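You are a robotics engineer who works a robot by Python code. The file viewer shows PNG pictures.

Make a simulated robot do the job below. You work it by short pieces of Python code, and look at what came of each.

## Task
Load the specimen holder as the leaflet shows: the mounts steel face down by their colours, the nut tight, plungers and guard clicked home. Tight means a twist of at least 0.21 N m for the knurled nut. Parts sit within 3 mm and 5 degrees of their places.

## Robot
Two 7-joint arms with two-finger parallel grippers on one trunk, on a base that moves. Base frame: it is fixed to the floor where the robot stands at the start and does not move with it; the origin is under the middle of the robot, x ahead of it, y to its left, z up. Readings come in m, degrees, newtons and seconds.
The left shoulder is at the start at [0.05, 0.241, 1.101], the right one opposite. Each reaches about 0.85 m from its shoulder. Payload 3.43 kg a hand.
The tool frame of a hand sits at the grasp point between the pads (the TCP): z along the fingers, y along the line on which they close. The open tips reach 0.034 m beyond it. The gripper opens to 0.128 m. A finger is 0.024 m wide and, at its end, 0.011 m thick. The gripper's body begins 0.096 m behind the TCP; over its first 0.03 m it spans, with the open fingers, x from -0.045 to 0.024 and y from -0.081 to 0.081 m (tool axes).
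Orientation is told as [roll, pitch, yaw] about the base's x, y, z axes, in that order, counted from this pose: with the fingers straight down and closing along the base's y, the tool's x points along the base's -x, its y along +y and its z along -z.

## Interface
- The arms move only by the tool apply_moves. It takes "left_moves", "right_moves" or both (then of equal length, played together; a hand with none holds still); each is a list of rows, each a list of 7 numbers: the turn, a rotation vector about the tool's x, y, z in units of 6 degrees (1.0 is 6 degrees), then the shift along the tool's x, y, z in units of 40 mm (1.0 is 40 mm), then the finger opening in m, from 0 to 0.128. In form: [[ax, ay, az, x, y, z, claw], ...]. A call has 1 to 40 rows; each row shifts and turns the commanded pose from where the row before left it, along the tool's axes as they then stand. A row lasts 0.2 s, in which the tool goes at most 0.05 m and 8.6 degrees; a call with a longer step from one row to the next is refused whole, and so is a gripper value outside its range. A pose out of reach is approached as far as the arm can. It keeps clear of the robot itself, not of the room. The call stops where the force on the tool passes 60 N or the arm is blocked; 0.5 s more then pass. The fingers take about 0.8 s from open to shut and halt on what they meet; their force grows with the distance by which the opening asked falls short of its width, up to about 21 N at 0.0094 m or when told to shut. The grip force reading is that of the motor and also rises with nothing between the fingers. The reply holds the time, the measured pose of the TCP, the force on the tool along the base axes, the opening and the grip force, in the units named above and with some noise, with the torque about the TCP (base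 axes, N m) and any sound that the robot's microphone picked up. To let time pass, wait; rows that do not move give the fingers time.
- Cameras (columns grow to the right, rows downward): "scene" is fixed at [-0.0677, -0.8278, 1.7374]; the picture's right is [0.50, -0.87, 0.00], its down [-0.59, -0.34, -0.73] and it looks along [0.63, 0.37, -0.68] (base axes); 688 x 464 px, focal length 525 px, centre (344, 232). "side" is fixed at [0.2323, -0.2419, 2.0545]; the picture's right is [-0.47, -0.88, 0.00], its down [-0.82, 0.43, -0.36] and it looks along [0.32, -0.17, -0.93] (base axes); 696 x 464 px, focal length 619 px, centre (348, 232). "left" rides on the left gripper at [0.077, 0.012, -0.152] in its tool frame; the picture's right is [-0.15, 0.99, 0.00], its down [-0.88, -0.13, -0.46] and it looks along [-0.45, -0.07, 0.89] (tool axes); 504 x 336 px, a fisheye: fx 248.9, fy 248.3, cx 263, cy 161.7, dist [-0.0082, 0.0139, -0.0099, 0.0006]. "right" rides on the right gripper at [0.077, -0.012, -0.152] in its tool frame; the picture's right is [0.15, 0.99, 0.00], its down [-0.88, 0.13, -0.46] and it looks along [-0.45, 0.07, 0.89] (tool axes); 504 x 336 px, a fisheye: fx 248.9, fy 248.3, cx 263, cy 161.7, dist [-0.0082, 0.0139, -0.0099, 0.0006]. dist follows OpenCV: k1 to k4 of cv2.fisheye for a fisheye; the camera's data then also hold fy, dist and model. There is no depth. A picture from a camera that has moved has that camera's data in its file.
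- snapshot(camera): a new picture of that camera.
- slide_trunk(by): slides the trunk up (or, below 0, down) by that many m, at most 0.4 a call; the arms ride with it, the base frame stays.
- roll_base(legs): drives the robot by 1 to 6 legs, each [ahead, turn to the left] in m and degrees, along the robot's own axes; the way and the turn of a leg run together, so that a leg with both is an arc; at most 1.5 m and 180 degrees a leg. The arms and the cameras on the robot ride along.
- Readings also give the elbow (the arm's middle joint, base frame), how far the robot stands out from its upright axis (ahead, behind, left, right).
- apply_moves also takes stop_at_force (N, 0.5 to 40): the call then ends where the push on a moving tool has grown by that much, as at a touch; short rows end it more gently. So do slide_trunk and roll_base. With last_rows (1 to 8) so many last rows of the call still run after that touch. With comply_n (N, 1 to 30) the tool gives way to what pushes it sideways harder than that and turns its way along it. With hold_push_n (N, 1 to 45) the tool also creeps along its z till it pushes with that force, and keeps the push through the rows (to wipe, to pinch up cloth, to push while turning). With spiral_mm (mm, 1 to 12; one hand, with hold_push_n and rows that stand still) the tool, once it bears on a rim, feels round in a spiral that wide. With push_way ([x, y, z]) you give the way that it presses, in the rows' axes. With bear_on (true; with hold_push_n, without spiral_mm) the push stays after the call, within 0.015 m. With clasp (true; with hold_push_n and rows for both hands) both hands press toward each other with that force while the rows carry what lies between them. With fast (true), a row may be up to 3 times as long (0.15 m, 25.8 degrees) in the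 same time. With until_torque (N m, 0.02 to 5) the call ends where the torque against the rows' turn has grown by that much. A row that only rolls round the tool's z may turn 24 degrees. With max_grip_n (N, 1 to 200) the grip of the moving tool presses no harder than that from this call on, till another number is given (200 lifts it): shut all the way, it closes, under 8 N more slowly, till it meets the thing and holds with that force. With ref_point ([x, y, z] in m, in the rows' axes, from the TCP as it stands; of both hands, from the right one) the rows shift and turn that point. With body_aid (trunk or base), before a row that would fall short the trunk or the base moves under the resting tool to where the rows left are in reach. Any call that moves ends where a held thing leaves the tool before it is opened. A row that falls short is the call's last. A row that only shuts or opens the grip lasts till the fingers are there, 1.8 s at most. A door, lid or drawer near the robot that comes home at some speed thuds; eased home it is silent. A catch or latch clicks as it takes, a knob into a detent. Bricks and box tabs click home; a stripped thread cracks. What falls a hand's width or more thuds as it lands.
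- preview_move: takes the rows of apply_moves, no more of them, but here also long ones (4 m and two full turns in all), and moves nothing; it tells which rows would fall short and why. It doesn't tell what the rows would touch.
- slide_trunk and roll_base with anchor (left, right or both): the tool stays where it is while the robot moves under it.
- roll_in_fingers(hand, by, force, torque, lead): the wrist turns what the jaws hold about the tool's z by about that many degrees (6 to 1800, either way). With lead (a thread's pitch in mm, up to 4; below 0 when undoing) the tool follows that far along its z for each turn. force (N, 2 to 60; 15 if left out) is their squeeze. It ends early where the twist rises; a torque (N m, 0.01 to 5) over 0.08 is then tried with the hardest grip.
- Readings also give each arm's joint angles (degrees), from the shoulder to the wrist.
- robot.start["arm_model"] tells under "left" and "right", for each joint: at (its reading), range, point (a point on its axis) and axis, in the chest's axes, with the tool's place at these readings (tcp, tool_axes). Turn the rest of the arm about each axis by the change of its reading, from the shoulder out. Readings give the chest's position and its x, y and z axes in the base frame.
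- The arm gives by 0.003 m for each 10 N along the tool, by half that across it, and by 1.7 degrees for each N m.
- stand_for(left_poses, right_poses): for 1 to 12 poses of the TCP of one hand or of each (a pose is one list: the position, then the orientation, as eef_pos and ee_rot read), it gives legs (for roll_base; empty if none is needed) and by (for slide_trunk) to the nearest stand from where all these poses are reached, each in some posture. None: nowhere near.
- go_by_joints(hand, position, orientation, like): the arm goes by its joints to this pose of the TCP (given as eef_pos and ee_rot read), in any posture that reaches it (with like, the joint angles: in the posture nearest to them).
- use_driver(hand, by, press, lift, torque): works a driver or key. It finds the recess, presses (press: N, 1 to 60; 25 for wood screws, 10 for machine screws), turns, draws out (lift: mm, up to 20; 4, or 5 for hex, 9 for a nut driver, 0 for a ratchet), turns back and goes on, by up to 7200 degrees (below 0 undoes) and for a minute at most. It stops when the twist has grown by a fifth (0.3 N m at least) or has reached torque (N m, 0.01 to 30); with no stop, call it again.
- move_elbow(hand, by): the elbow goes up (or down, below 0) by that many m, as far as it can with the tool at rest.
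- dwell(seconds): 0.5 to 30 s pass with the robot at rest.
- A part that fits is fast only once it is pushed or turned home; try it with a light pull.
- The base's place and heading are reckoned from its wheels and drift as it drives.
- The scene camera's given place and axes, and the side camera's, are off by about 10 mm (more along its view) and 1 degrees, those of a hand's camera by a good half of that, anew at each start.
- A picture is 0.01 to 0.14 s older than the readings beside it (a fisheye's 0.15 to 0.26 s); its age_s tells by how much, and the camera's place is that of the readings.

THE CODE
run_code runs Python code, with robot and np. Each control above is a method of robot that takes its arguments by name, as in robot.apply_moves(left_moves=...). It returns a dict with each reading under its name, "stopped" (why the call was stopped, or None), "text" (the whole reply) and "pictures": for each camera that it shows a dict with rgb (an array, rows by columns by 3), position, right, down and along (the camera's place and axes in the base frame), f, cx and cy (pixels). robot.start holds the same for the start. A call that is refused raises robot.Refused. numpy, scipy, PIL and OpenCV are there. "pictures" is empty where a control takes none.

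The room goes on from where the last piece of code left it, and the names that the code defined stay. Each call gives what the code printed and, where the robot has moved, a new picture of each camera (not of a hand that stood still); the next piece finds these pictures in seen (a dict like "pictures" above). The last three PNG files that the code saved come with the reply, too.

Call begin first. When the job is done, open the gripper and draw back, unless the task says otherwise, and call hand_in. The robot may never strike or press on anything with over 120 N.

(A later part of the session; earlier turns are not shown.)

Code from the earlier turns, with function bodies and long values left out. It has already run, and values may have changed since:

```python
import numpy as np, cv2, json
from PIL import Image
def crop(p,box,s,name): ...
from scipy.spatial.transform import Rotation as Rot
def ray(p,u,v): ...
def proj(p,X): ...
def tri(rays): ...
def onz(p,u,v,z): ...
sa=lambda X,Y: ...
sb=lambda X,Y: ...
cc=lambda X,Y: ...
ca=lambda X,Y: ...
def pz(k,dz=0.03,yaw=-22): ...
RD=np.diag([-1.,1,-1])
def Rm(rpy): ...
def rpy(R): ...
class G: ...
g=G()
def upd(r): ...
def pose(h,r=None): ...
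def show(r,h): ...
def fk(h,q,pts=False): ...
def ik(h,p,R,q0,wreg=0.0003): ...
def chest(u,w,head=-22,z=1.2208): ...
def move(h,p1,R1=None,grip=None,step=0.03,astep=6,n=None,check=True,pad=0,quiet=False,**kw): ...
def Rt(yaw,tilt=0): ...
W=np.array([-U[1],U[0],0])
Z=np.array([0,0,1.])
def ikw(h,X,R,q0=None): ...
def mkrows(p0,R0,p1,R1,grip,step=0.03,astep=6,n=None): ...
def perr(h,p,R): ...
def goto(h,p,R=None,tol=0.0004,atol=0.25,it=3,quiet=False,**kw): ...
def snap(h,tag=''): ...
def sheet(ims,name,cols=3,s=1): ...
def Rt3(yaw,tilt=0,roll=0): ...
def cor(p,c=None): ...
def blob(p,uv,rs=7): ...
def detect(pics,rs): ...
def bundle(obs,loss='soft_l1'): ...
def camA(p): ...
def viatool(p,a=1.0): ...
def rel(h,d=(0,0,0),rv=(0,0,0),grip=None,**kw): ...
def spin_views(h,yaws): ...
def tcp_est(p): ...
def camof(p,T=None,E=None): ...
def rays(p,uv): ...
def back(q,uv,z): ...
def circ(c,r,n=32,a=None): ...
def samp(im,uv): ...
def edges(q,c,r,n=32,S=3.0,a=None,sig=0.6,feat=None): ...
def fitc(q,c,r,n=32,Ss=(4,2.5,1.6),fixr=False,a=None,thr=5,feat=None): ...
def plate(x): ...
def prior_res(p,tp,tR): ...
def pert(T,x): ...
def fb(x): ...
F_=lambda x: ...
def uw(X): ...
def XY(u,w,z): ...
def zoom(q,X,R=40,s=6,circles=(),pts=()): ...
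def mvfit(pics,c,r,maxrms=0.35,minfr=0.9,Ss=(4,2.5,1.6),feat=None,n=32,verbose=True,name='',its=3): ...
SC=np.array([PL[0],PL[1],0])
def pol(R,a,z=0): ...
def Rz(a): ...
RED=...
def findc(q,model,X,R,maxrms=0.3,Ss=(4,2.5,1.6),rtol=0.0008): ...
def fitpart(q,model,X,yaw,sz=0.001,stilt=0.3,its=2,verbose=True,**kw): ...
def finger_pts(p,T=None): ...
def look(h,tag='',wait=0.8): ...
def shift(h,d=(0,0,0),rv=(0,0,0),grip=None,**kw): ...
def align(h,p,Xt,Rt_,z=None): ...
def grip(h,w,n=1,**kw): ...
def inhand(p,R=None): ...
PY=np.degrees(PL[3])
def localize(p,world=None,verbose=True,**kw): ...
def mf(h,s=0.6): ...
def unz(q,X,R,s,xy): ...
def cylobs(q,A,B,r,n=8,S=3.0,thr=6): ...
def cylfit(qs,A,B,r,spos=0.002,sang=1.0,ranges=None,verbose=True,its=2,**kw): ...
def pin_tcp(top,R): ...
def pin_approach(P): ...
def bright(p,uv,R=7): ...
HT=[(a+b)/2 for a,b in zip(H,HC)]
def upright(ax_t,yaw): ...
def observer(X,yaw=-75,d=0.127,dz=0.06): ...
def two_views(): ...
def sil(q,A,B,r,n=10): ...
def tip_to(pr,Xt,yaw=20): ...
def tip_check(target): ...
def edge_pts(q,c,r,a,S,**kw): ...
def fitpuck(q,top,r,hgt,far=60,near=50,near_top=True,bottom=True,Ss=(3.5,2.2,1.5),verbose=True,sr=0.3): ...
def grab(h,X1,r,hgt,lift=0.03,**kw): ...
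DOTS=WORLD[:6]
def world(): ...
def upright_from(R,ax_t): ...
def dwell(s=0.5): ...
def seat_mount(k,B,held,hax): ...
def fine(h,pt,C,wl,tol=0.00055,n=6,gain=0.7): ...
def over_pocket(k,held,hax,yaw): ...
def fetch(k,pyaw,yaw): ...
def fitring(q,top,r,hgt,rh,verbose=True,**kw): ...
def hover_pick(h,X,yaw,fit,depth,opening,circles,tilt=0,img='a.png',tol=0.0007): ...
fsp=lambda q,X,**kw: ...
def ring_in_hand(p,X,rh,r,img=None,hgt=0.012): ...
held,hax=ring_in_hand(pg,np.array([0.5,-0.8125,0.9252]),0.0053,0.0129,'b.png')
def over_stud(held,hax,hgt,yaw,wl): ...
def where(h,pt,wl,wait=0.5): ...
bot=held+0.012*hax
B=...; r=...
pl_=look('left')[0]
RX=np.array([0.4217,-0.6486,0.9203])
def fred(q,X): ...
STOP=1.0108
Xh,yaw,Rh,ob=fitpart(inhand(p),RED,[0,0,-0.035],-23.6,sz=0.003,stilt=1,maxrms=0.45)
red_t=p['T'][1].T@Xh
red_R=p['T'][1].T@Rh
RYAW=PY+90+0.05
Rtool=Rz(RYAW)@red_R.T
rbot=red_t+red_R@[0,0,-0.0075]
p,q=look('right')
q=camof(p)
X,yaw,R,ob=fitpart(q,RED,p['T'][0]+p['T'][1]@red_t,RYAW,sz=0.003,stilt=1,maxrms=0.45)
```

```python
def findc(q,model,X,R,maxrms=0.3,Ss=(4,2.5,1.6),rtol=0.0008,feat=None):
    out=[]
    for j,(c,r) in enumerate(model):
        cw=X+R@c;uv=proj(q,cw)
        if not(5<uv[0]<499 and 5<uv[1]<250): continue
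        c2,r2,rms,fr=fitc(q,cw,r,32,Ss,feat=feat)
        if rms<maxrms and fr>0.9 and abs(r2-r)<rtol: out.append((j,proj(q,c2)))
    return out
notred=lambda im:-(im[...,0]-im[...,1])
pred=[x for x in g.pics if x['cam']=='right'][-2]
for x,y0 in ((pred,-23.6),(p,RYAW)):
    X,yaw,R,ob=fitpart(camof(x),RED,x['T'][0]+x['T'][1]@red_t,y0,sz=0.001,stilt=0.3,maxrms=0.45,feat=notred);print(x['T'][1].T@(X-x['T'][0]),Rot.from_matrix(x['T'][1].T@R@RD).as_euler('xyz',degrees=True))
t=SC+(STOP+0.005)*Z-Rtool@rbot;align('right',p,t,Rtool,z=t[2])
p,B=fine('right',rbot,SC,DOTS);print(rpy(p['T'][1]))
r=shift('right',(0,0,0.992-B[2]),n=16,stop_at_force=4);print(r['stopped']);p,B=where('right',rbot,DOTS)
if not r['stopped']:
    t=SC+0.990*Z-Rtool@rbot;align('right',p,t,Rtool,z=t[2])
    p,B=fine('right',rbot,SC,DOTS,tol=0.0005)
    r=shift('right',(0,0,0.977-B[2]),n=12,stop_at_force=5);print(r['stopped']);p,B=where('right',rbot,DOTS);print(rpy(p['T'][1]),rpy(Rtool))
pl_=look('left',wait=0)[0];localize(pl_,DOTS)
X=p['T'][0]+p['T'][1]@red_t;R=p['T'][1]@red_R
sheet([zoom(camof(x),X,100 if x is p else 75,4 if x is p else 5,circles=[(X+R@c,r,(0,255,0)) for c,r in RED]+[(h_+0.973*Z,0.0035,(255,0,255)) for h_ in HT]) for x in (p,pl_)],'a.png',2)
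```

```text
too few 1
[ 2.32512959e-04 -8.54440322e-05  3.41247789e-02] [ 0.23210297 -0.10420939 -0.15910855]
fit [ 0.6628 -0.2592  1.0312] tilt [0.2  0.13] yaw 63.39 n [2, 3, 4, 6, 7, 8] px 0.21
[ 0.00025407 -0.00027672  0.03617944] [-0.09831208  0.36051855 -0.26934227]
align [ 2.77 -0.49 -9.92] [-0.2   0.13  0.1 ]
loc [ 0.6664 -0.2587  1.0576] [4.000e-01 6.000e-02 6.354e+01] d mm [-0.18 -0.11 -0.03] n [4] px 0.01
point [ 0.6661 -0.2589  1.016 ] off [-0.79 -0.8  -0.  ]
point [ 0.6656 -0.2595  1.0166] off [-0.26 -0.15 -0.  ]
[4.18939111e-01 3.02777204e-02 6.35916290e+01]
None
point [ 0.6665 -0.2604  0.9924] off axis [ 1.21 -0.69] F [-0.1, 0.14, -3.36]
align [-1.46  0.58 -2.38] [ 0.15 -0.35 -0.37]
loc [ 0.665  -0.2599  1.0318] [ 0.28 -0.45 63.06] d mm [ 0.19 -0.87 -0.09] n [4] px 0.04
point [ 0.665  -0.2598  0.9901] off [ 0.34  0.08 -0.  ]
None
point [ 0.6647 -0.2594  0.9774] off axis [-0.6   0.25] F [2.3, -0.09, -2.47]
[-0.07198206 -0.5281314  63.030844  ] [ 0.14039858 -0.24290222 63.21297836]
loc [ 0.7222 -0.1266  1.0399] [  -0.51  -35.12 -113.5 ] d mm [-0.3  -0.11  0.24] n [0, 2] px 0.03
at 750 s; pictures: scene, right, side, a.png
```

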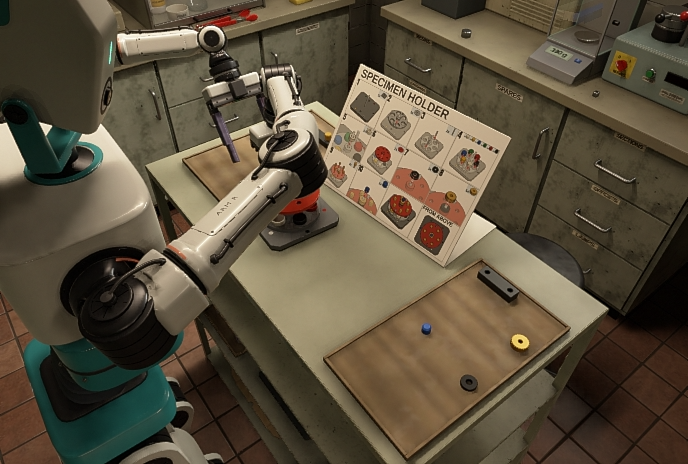

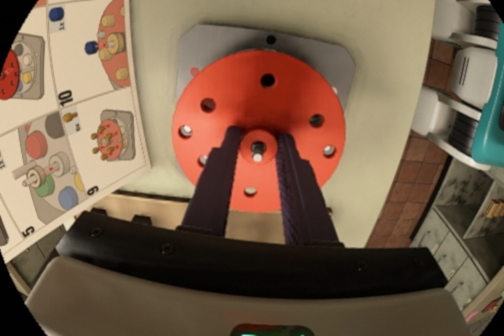

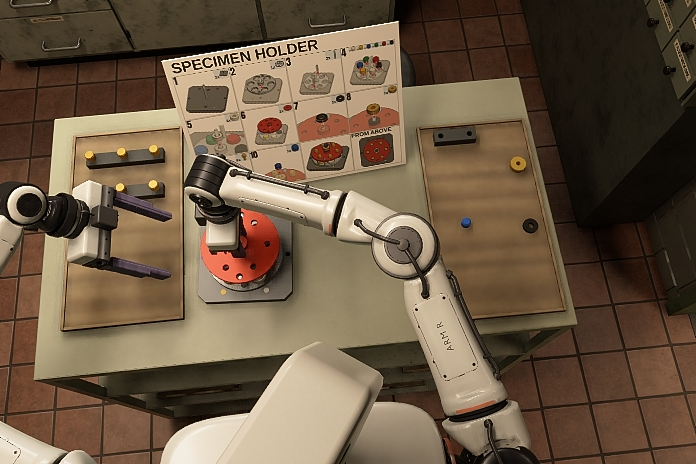

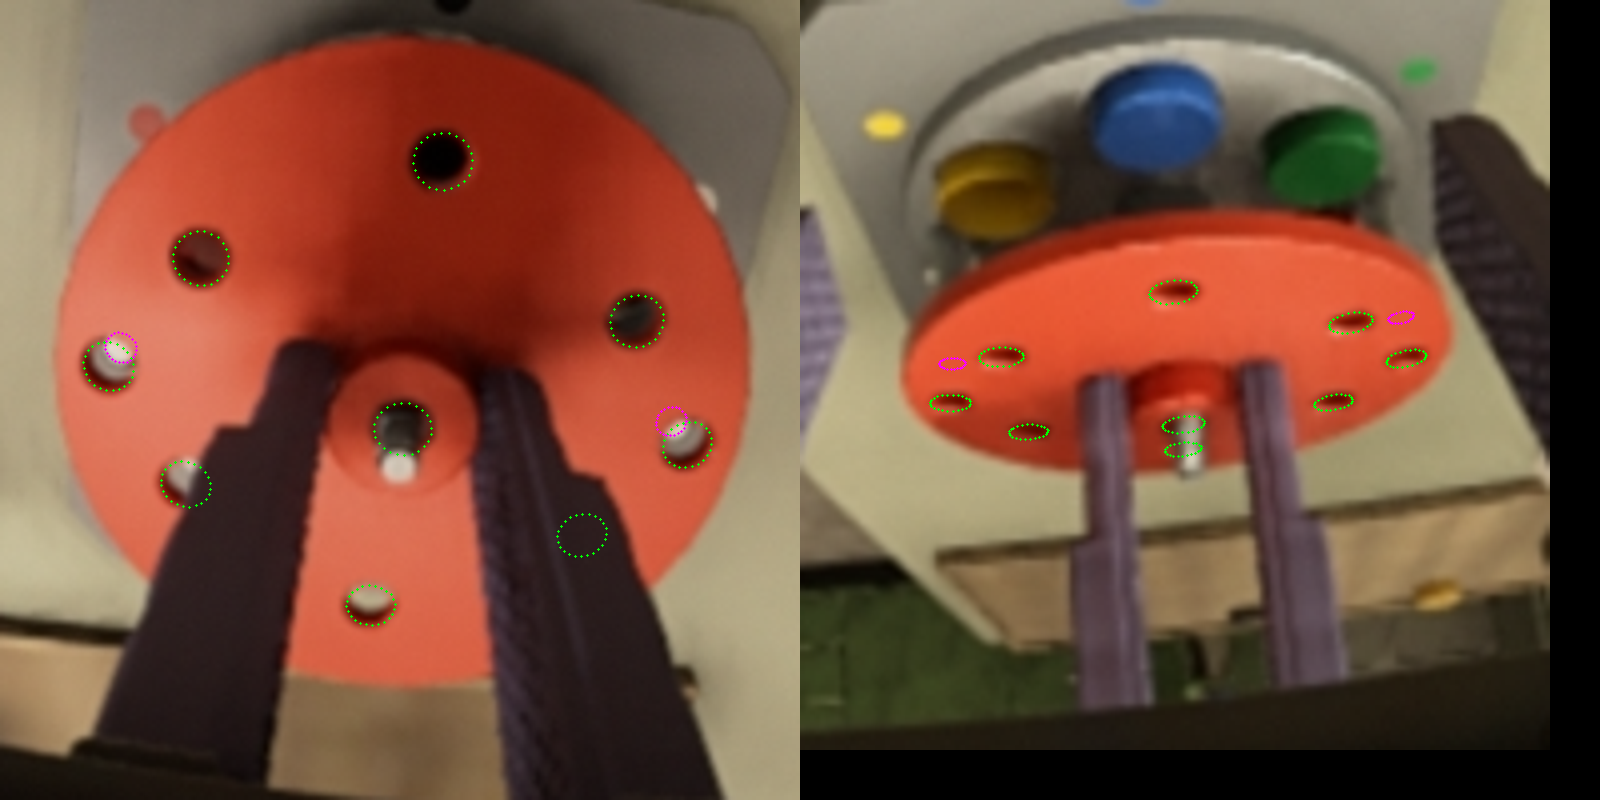

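```python
shift('right',(0.0006,-0.0001,0),(0.1,0.2,0.15),check=False);print(mf('right'))
r=shift('right',(0,0,0.953-B[2]),n=24,stop_at_force=7);print(r['stopped']);p,B=where('right',rbot,DOTS);print(rpy(p['T'][1]),g.last['right_moment'])
```

```text
[ 0.42 -0.01 -3.61]
stopped in row 24 (right hand): the force on the tool changed by as much as was asked; the commanded pose now lies on the row's line, as far along as the tool got
point [ 0.665  -0.2591  0.9581] off axis [-0.31  0.59] F [1.1, -0.76, -2.58]
[ 2.56502293e-02 -3.52864385e-01  6.30029831e+01] [-0.06, -0.03, -0.01]
at 757 s; pictures: scene, right, side
```

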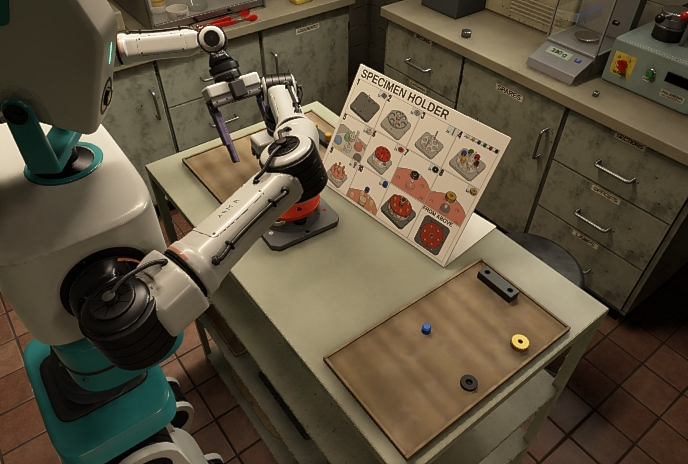

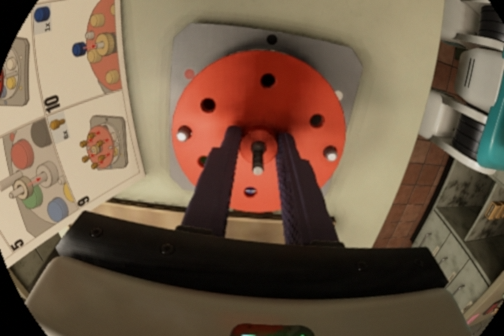

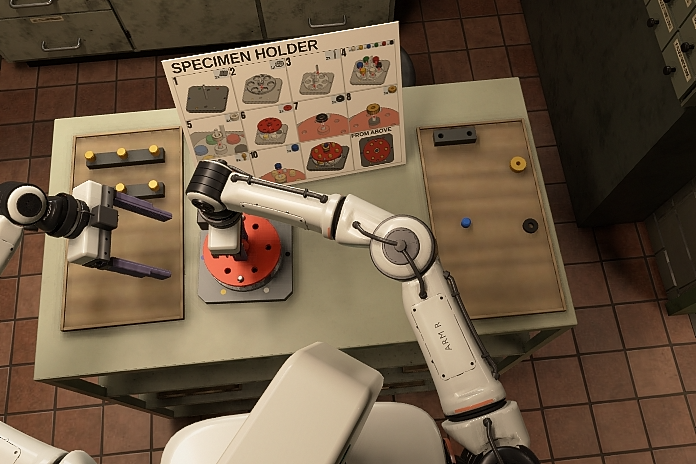

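```python
shift('right',(0,0,-0.001),check=False);print(mf('right'))
grip('right',0.046);print(mf('right'))
shift('right',(0,0,0.02),step=0.006);shift('right',(0,0,0.045),step=0.02);grip('right',0.128)
rv=[]
for u,w,z,y in ((0.713,0.0,1.06,90),(0.70,0.0,1.06,10)):
    goto('right',XY(u,w,z),Rt(y),it=1,quiet=True);p=look('right','red')[0];localize(p,DOTS);rv.append(p)
    X,yaw,R,ob=fitpart(camof(p),RED[:6],SC+0.965*Z,RYAW,sz=0.003,stilt=0.3,maxrms=0.45)
pl_=look('left',wait=0)[0];localize(pl_,DOTS);rv.append(pl_)
RH=[mvfit(rv,X+R@c,0.0055,maxrms=0.45,name='hole%d'%j) for j,(c,r) in enumerate(RED[:6])]
sheet([zoom(camof(x),X,75,5,circles=[(X+R@c,r,(0,255,0)) for c,r in RED]+[(X+0.0123*Z,0.015)]+[(h_+0.973*Z,0.0035,(255,0,255)) for h_ in HT]) for x in rv],'b.png',2)
move('right',XY(0.70,-0.25,1.06),Rt(50),quiet=True)
move('right',XY(0.72,-0.5,1.02),Rt(90),quiet=True)
WS=np.array([0.4485,-0.7814,0.9174])
def fws(q,X):
    c=fitpuck(q,X,0.016,0.0045,near_top=False,far=70,near=70,Ss=(4,2.5,1.6));return c
p,X1=hover_pick('right',WS,90,fws,0.001,0.048,[(0,0.016),(0,0.0055),(-0.0045,0.016)])
```

```text
[ 3.05 -1.66 -0.43]
[-0.03  0.17  0.25]
loc [ 0.653  -0.286   1.0599] [3.000e-01 1.000e-02 6.606e+01] d mm [-0.12  0.24 -0.14] n [3, 4, 5] px 0.04
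fit [ 0.6655 -0.259   0.9643] tilt [-0.   -0.04] yaw 63.19 n [0, 1, 2, 3, 4, 5] px 0.07
loc [ 0.6404 -0.2806  1.0591] [ -0.19  -0.15 -13.23] d mm [0.31 0.49 0.15] n [2, 3] px 0.05
fit [ 0.6654 -0.2592  0.9643] tilt [0.01 0.07] yaw 63.33 n [0, 1, 2, 3, 4, 5] px 0.03
loc [ 0.7217 -0.1265  1.0402] [  -0.5   -35.11 -113.5 ] d mm [-0.34 -0.04  0.19] n [0, 1, 2] px 0.06
hole0 [ 0.6881 -0.2145  0.9645] uw [0.7163 0.0801 0.9645] r 5.4 views [0, 1, 2] e [0.1 0.3 0.2]
hole1 [ 0.6379 -0.2173  0.9646] uw [0.6715 0.0574 0.9646] r 5.43 views [0, 1] e [0.1 0.1]
hole2 [ 0.6154 -0.2621  0.9648] uw [0.6688 0.0074 0.9648] r 5.7 views [0, 1] e [0.1 0.1]
hole3 [ 0.6428 -0.3039  0.9647] uw [ 0.7108 -0.0199  0.9647] r 5.45 views [0, 1] e [0. 0.]
hole4 [ 0.6927 -0.301   0.9647] uw [0.7553 0.0028 0.9647] r 5.52 views [0, 1] e [0. 0.]
hole5 [ 0.7154 -0.2562  0.9644] uw [0.7581 0.0529 0.9644] r 5.41 views [0, 1, 2] e [0.1 0.1 0.1]
puck [ 0.4486 -0.7781  0.9174] r 14.47 groups [(14, 0.02), (13, -0.0)]
align [ 1.59  3.49 -5.7 ] [ 0.41  0.17 -0.21]
puck [ 0.4494 -0.7781  0.9174] r 14.46 groups [(14, 0.02), (13, -0.01)]
left over [ 0.79  0.15 -1.97]
puck [ 0.4498 -0.7784  0.9174] r 14.44 groups [(14, 0.02), (13, 0.02)]
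left over [ 0.74  0.18 -0.8 ]
puck [ 0.4499 -0.7783  0.9174] r 14.49 groups [(13, -0.01), (13, -0.05)]
left over [ 0.9   0.26 -0.8 ]
puck [ 0.4495 -0.7772  0.9174] r 14.43 groups [(14, -0.03), (13, -0.0)]
left over [-0.71  0.67 -0.  ]
puck [ 0.4494 -0.7773  0.9174] r 14.34 groups [(15, 0.0), (13, 0.02)]
left over [-0.82  0.62 -0.05]
at 785 s; pictures: scene, right, side, b.png, a.png
```

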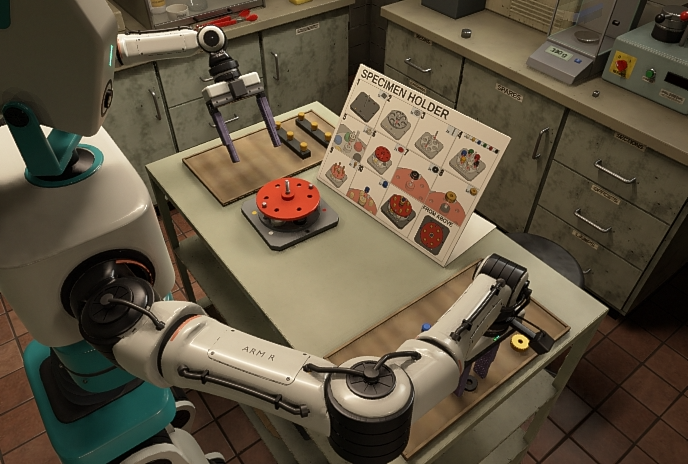

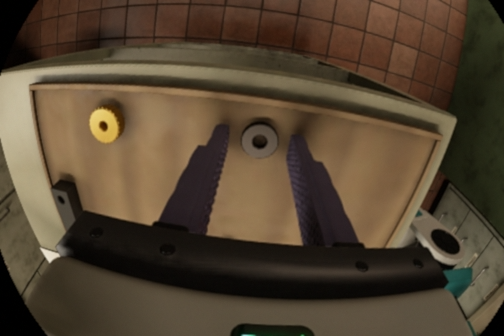

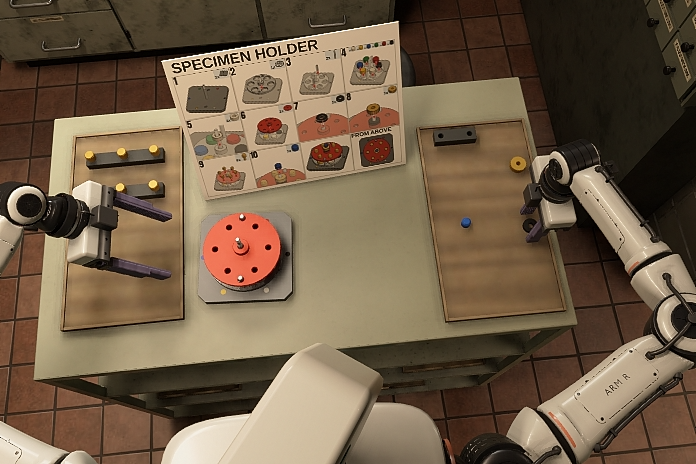

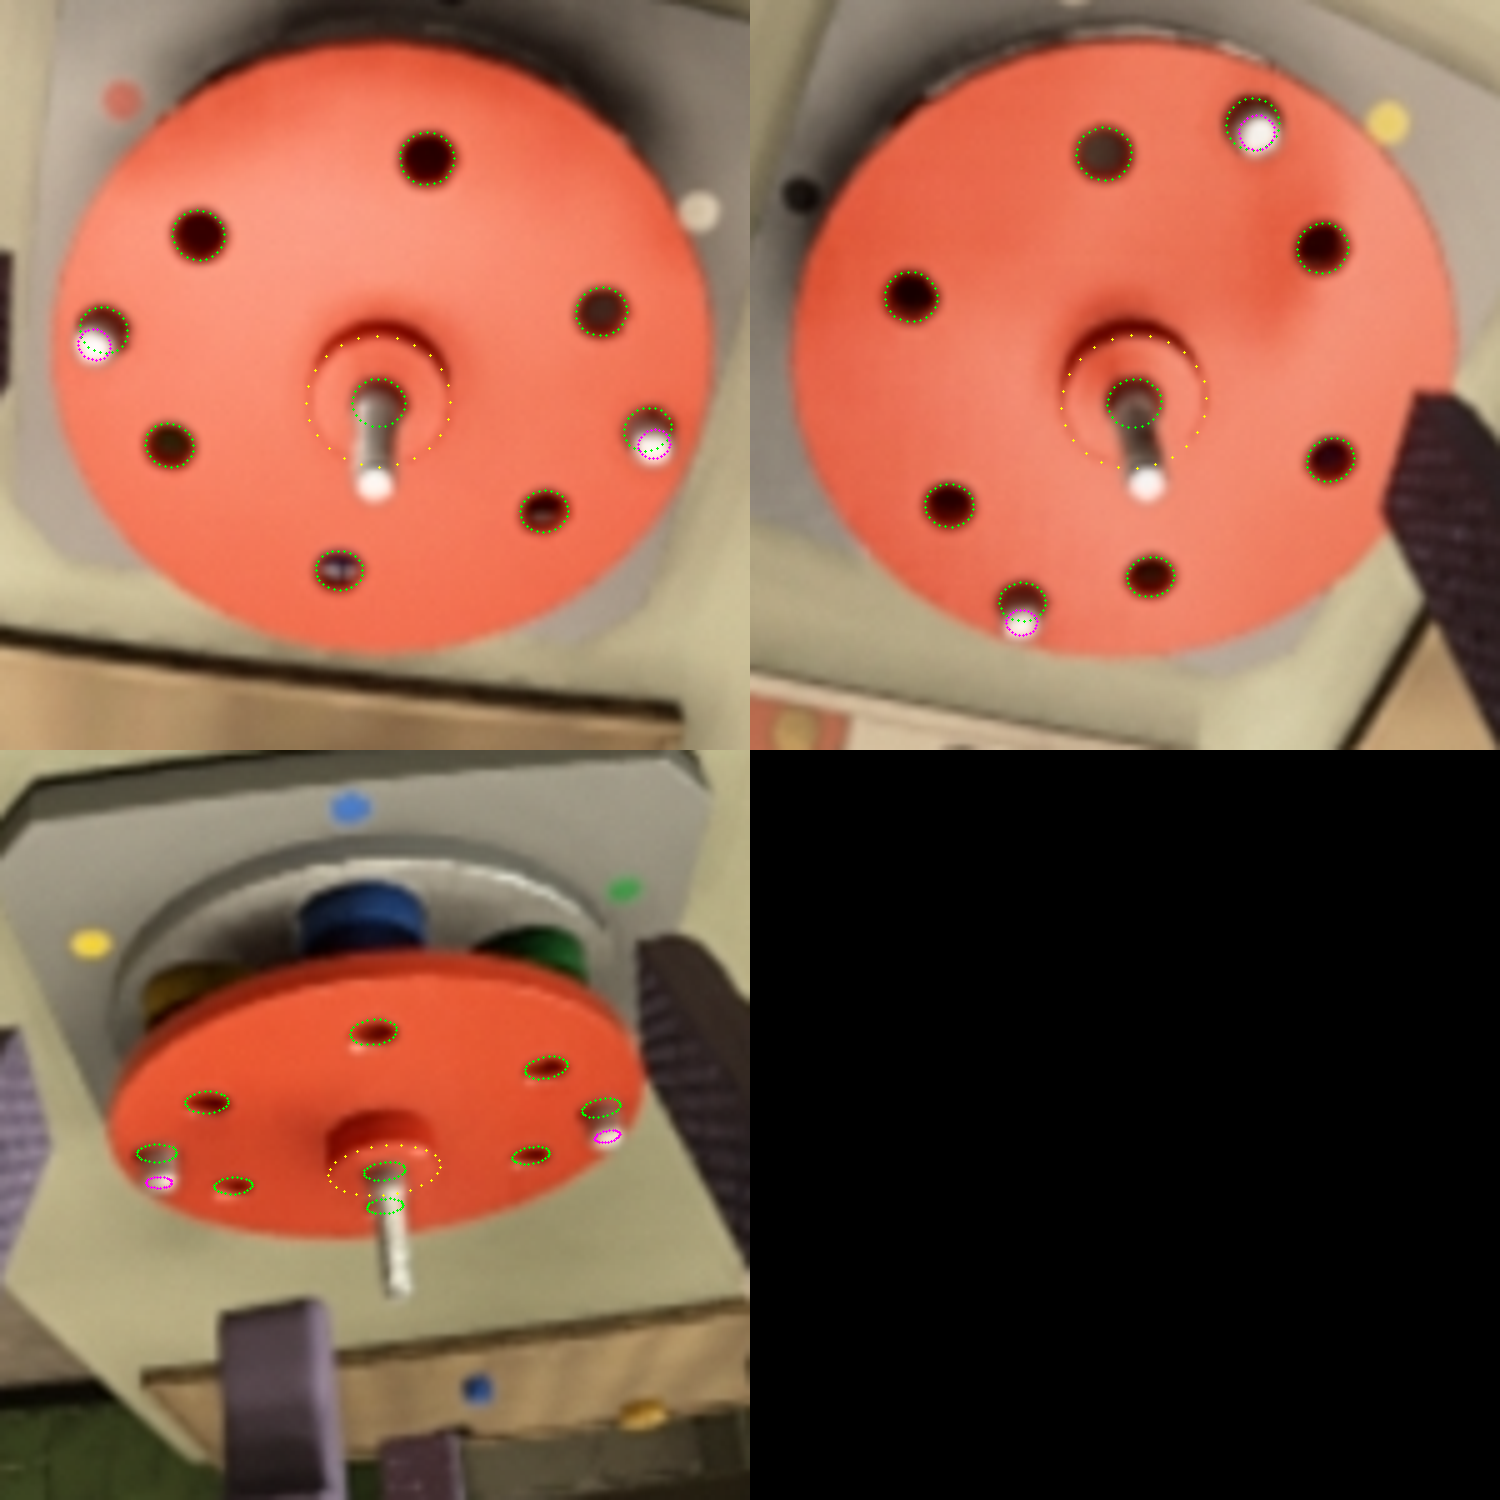

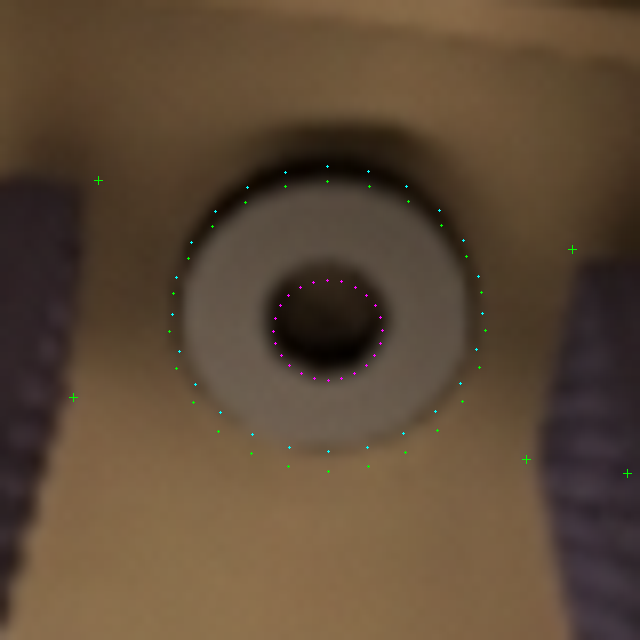

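```python
REDX=np.array([0.6654,-0.2592,0.9645]);REDYAW=63.26
RHOLE=[(REDX+Rz(REDYAW)@c,0.0055) for c,r in RED[:6]]
def fws(q,X):
    c,r,rms,fr=fitc(q,X,0.0062,Ss=(3.5,2.5,1.6));c2,r2,rms2,fr2=fitc(q,c,0.0153,Ss=(2,1.4));print('hole',c.round(4),round(r*1e3,2),round(rms,2),'outer',c2.round(4),round(r2*1e3,2),round(rms2,2));return (c+c2)/2
X1=fws(camof(p),X1-0.0013*W)
for i in range(3):
    d=(X1-p['T'][0])*[1,1,0];print((d*1000).round(2))
    if np.linalg.norm(d)<0.0007: break
    shift('right',d*0.8,check=False);p,q=look('right');X1=fws(q,X1)
r=shift('right',(0,0,-0.007),n=10,stop_at_force=3,quiet=False);print(mf('right'))
p,q=look('right',wait=0);X1=fws(q,X1);print(p['T'][0],(X1-p['T'][0]).round(4))
```

```text
hole [ 0.4492 -0.7786  0.9174] 6.13 0.07 outer [ 0.4487 -0.778   0.9174] 15.02 0.37
[-1.24 -0.38 -0.  ]
hole [ 0.4496 -0.7787  0.9174] 6.15 0.06 outer [ 0.4495 -0.779   0.9174] 14.2 0.19
[ 0.37 -1.16 -0.  ]
hole [ 0.4495 -0.7801  0.9174] 6.16 0.06 outer [ 0.4492 -0.7794  0.9174] 14.98 0.45
[-0.38 -0.05 -0.  ]
right t 790.1 p [0.4489, -0.7787, 0.9473] rot [0.2, 0.0, 66.0] F [-0.1, -0.8, 0.0] M [-0.02, 0.02, -0.02] w 0.0478 gf 0.0 | stop: stopped in row 9 (right hand): the force on the tool changed by as much as was asked; the commanded pose now lies on the row's line, as far along as the tool got
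[-0.21 -0.32 -0.09]
hole [ 0.4487 -0.7793  0.9174] 6.13 0.08 outer [ 0.4484 -0.7786  0.9174] 15.06 0.47
[ 0.44837309 -0.77833592  0.94689644] [ 0.0002 -0.0006 -0.0295]
at 791 s; pictures: scene, right, side
```

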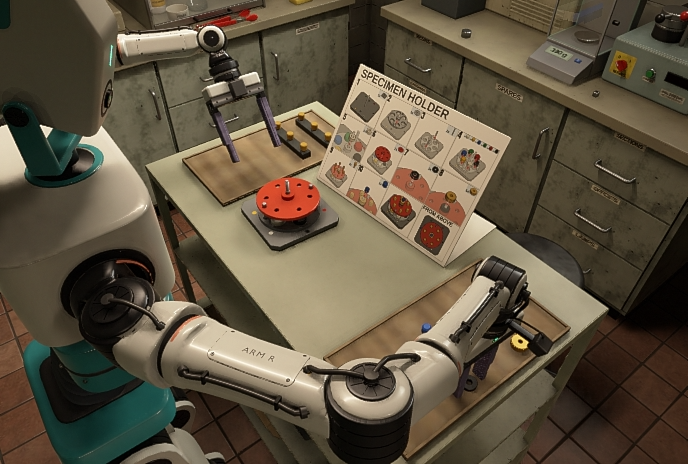

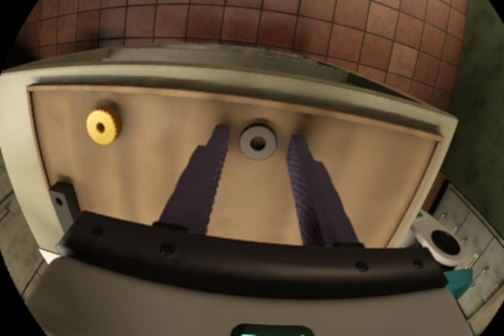

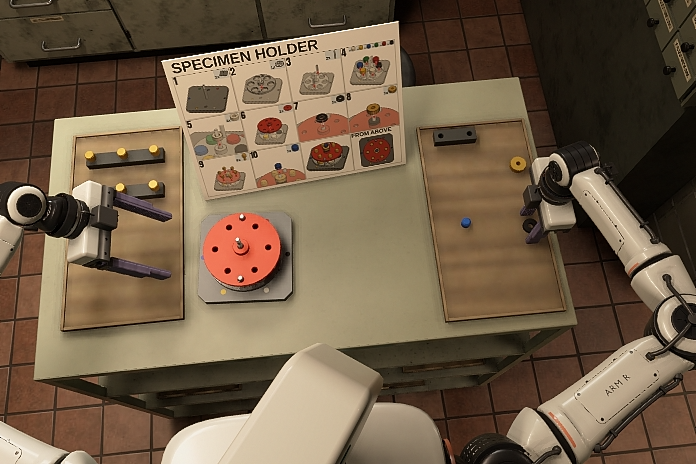

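```python
shift('right',(-0.0003,-0.0010,0.0003),check=False)
grip('right',0.0);print(mf('right'),g.last['right_grip_width'])
pg,q=look('right',wait=0);held,hax=ring_in_hand(pg,X1*[1,1,0]+0.919*Z-0.0007*W,0.0062,0.0155,'b.png',0.006)
shift('right',(0,0,0.03),step=0.006);print(mf('right'),g.last['right_grip_width']);shift('right',(0,0,0.085))
W2=DOTS+RHOLE
def over_stud(held,hax,hgt,yaw,wl,r=0.015):
    R=upright_from(Rt(yaw),hax);bot=held+hgt*hax
    move('right',XY(0.713,-0.2,1.075),R,quiet=True)
    goto('right',SC+(STOP+0.022)*Z-R@bot,R,it=1,quiet=True)
    p,q=look('right');localize(p,wl);t=SC+(STOP+0.005)*Z-R@bot;align('right',p,t,R,z=t[2])
    p,B=fine('right',bot,SC,wl);pl_=look('left',wait=0)[0];localize(pl_,wl)
    sheet([zoom(camof(x),B,35,10,circles=[(B,r),(B+hgt*Z,r),(SC+STOP*Z,0.003)]) for x in (p,pl_)],'a.png',2)
    return p,B
p,B=over_stud(held,hax,0.006,87,W2,0.0155)
```

```text
[-0.07  0.03 -0.31] 0.0286
puck [ 0.4483 -0.7784  0.919 ] r 15.08 groups [(12, -0.05), (13, -0.05)]
bore [ 0.4482 -0.779   0.919 ] 6.08 0.07 1.0
held [0.0003 0.0001 0.0279]
[-0.32  0.05  0.16] 0.0286
loc [ 0.6664 -0.2579  1.0671] [1.000e-01 6.000e-02 6.324e+01] d mm [0.28 0.46 0.34] n [4, 5, 8, 9, 10, 11] px 0.14
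align [ -0.86  -1.61 -17.4 ] [ 0.05 -0.05  0.06]
loc [ 0.6661 -0.2601  1.0487] [1.60e-01 6.00e-02 6.33e+01] d mm [-0.09  0.09 -0.25] n [4, 6, 8, 9, 10, 11] px 0.18
point [ 0.6658 -0.2603  1.0149] off [-0.47  0.57 -0.  ]
point [ 0.6653 -0.2594  1.0148] off [ 0.01 -0.3  -0.  ]
loc [ 0.7218 -0.1264  1.0403] [  -0.5   -35.11 -113.5 ] d mm [-0.32  0.04  0.23] n [0, 1, 2] px 0.07
at 805 s; pictures: scene, right, side, b.png, a.png
```

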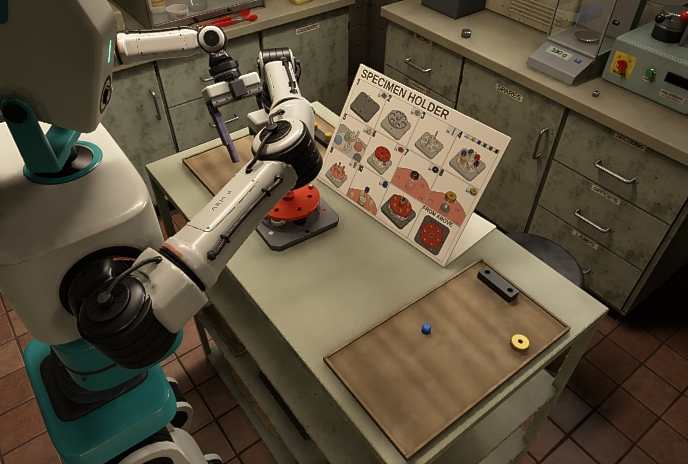

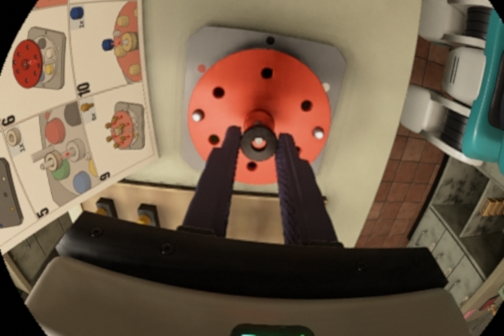

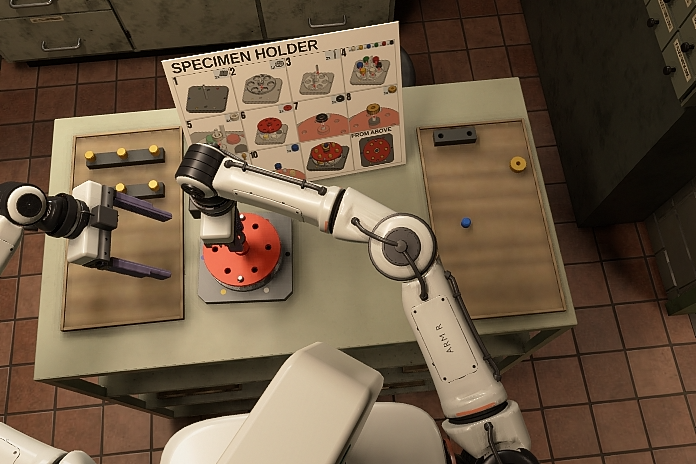

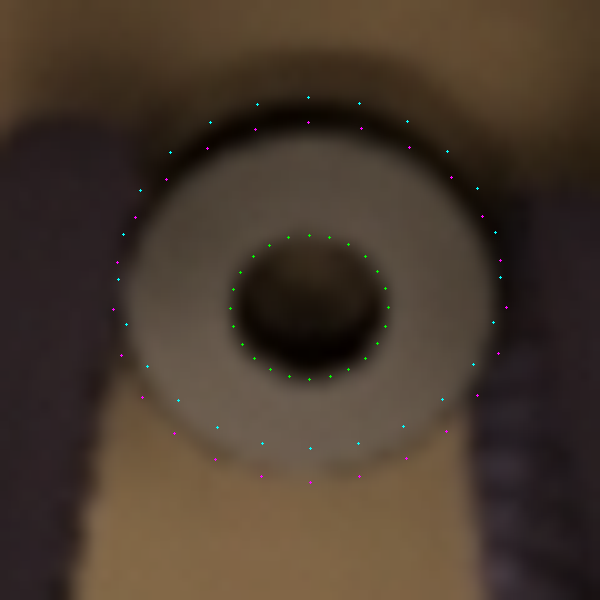

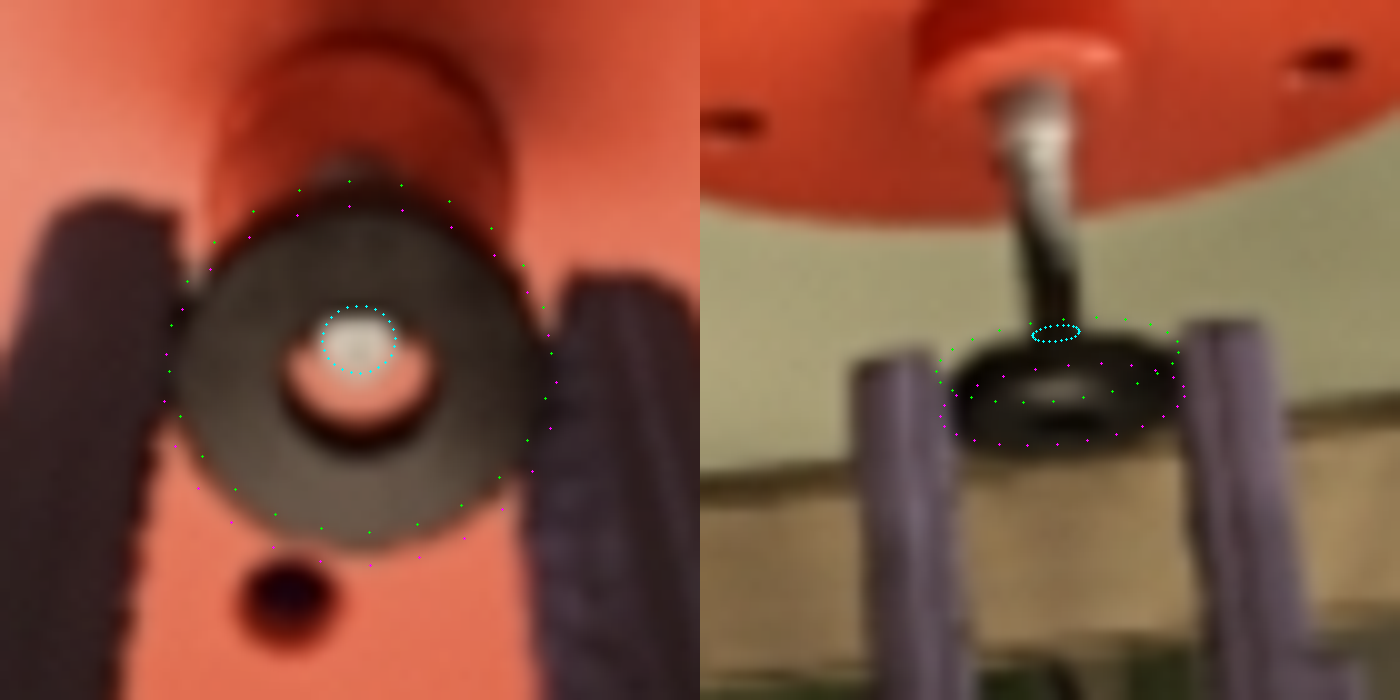

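```python
held=held+[0.0005,0,-0.0012];bot=held+0.006*hax
p,B=fine('right',bot,SC,W2)
r=shift('right',(0,0,0.992-B[2]),n=16,stop_at_force=3);print(r['stopped']);p,B=where('right',bot,W2)
if not r['stopped']:
    p,B=fine('right',bot,SC,W2,tol=0.0005)
    r=shift('right',(0,0,0.973-B[2]),n=19,stop_at_force=3);print(r['stopped']);p,B=where('right',bot,W2)
    if B[2]<0.9795:
        grip('right',0.046);print(mf('right'))
        shift('right',(0,0,0.02),step=0.006);shift('right',(0,0,0.035),step=0.02)
p=look('right')[0];localize(p,W2);pl_=look('left',wait=0)[0];localize(pl_,W2)
sheet([zoom(camof(x),SC+0.985*Z,35,10,circles=[(SC+0.9768*Z,0.015),(SC+0.9828*Z,0.015),(SC+STOP*Z,0.003)]) for x in (p,pl_)],'a.png',2)
```

```text
loc [ 0.6655 -0.2592  1.0487] [1.100e-01 3.000e-02 6.324e+01] d mm [ 0.38  0.33 -0.04] n [4, 6, 8, 9, 10, 11] px 0.13
point [ 0.665  -0.2599  1.016 ] off [ 0.25  0.17 -0.  ]
None
point [ 0.6646 -0.2592  0.9915] off axis [-0.67  0.5 ] F [0.15, 0.0, -0.07]
loc [ 0.6651 -0.2585  1.0242] [ 0.09  0.08 63.29] d mm [ 1.19 -0.3  -0.05] n [4, 6, 8, 9, 10] px 0.22
point [ 0.6646 -0.2592  0.9915] off [ 0.68 -0.5  -0.  ]
point [ 0.6658 -0.2598  0.9924] off [-0.53  0.13 -0.  ]
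point [ 0.6658 -0.2598  0.9925] off [-0.48  0.1  -0.  ]
stopped in row 17 (right hand): the force on the tool changed by as much as was asked; the commanded pose now lies on the row's line, as far along as the tool got
point [ 0.6652 -0.2594  0.978 ] off axis [-0.13  0.29] F [0.13, 0.19, -0.27]
[ 0.09  0.15 -0.23]
loc [ 0.6669 -0.2589  1.0654] [ 0.17  0.09 63.29] d mm [-0.02 -0.55  0.12] n [4, 6, 8, 9, 10] px 0.16
loc [ 0.7218 -0.1265  1.0403] [  -0.49  -35.11 -113.51] d mm [-0.28 -0.01  0.22] n [0, 1, 2] px 0.08
at 822 s; pictures: scene, right, side, a.png
```

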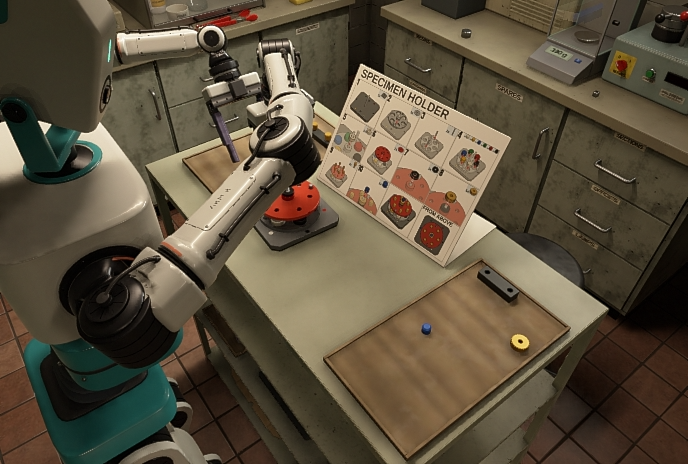

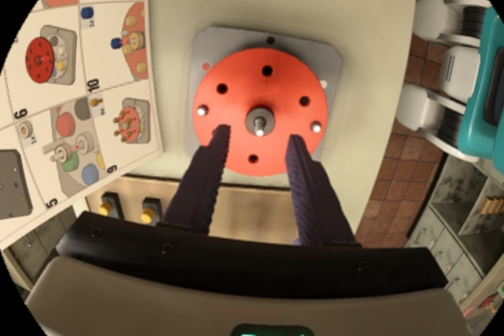

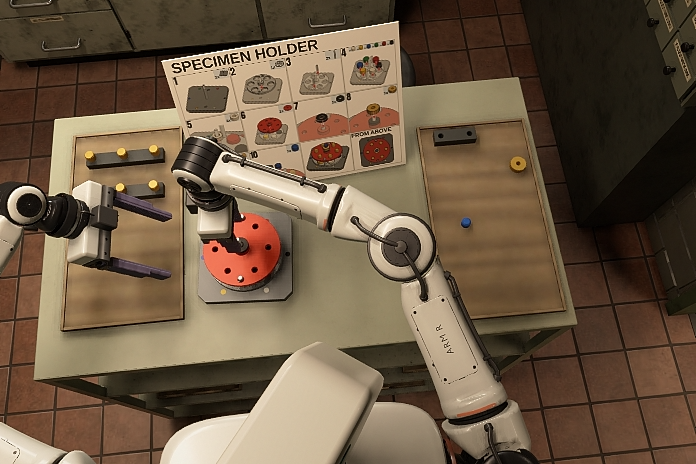

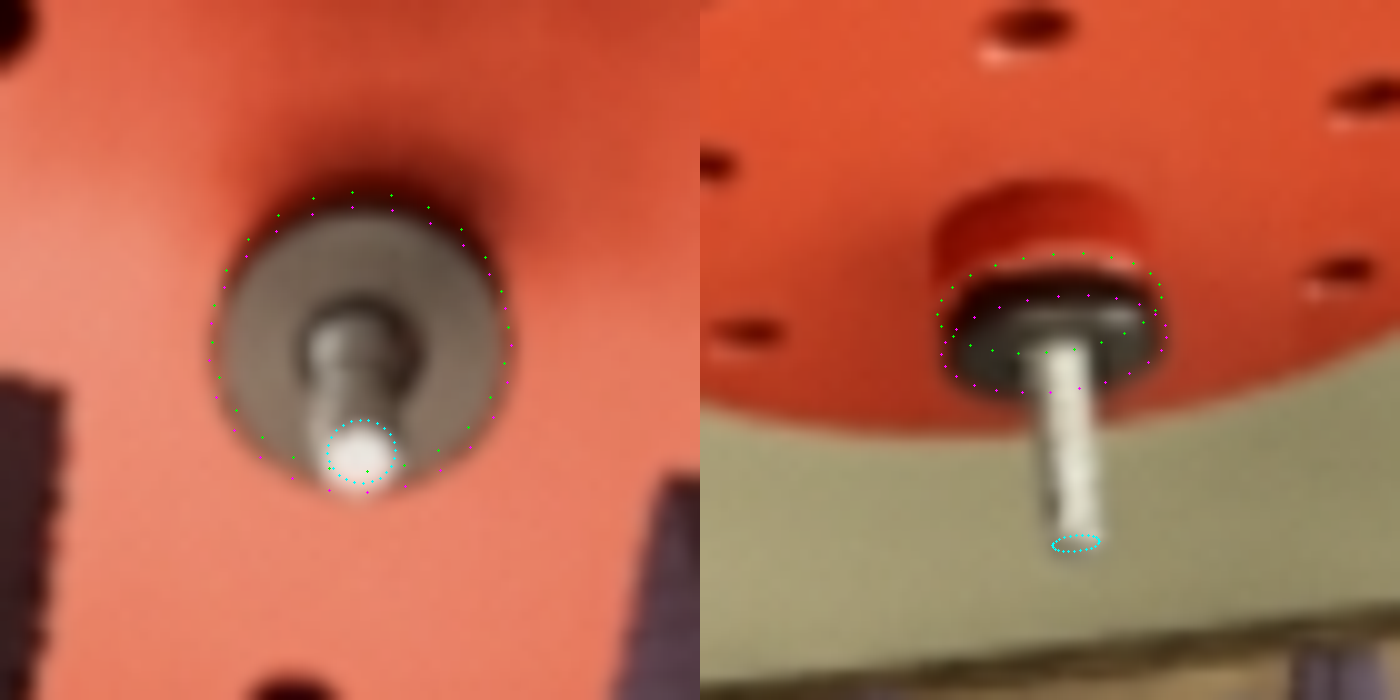

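```python
NX=np.array([0.5726,-0.8350,0.9257])
for yaw,t in ((-70,0),(-70,5),(-70,10),(-70,14)):
    R=Rt(yaw,t);q_,e=ikw('right',NX-0.009*Z-R[:,2]*0.034,R,[90,30,-85,40,85,-88,70]);print(yaw,t,q_.round(0),round(e,4))
move('right',XY(0.70,-0.2,1.07),Rt(20),quiet=True)
move('right',XY(0.78,-0.48,1.02),Rt(-70,12),quiet=True)
def fnut(q,X):
    c,r,rms,fr=fitc(q,X,0.0042,Ss=(4,2.5,1.6));c2,r2,rms2,fr2=fitc(q,c,0.0158,Ss=(2.5,1.6));print('hole',c.round(4),round(r*1e3,2),round(rms,2),'outer',c2.round(4),round(r2*1e3,2),round(rms2,2));return (c+c2)/2
p,X1=hover_pick('right',NX,-70,fnut,0.0075,0.046,[(0,0.0158),(0,0.0042),(-0.0125,0.0158)],tilt=12,tol=0.001);print(g.last['right_joint angles'])
```

```text
-70 0 [ 85.  23. -65.   8.  67. -88.  54.] 0.0021
-70 5 [ 84.  33. -81.  30.  78. -86.  67.] 0.0
-70 10 [ 84.  36. -85.  41.  76. -85.  75.] 0.0
-70 14 [ 84.  38. -87.  47.  73. -84.  80.] 0.0
hole [ 0.5722 -0.8344  0.9257] 4.23 0.25 outer [ 0.5724 -0.8346  0.9257] 16.1 0.37
align [ -0.24   1.23 -10.74] [ 0.21 -0.16 -0.03]
hole [ 0.5715 -0.8344  0.9257] 4.26 0.28 outer [ 0.5719 -0.8345  0.9257] 16.16 0.29
left over [-0.64  0.13 -1.41]
hole [ 0.5722 -0.8344  0.9257] 4.42 0.39 outer [ 0.5731 -0.8339  0.9257] 16.2 0.26
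left over [-0.71 -0.36 -0.82]
hole [ 0.5719 -0.8336  0.9257] 4.18 0.19 outer [ 0.5723 -0.8335  0.9257] 16.2 0.32
left over [0.29 0.54 0.45]
[95.7, 35.1, -117.7, 44.0, 99.0, -74.3, 78.3]
at 837 s; pictures: scene, right, side, a.png
```

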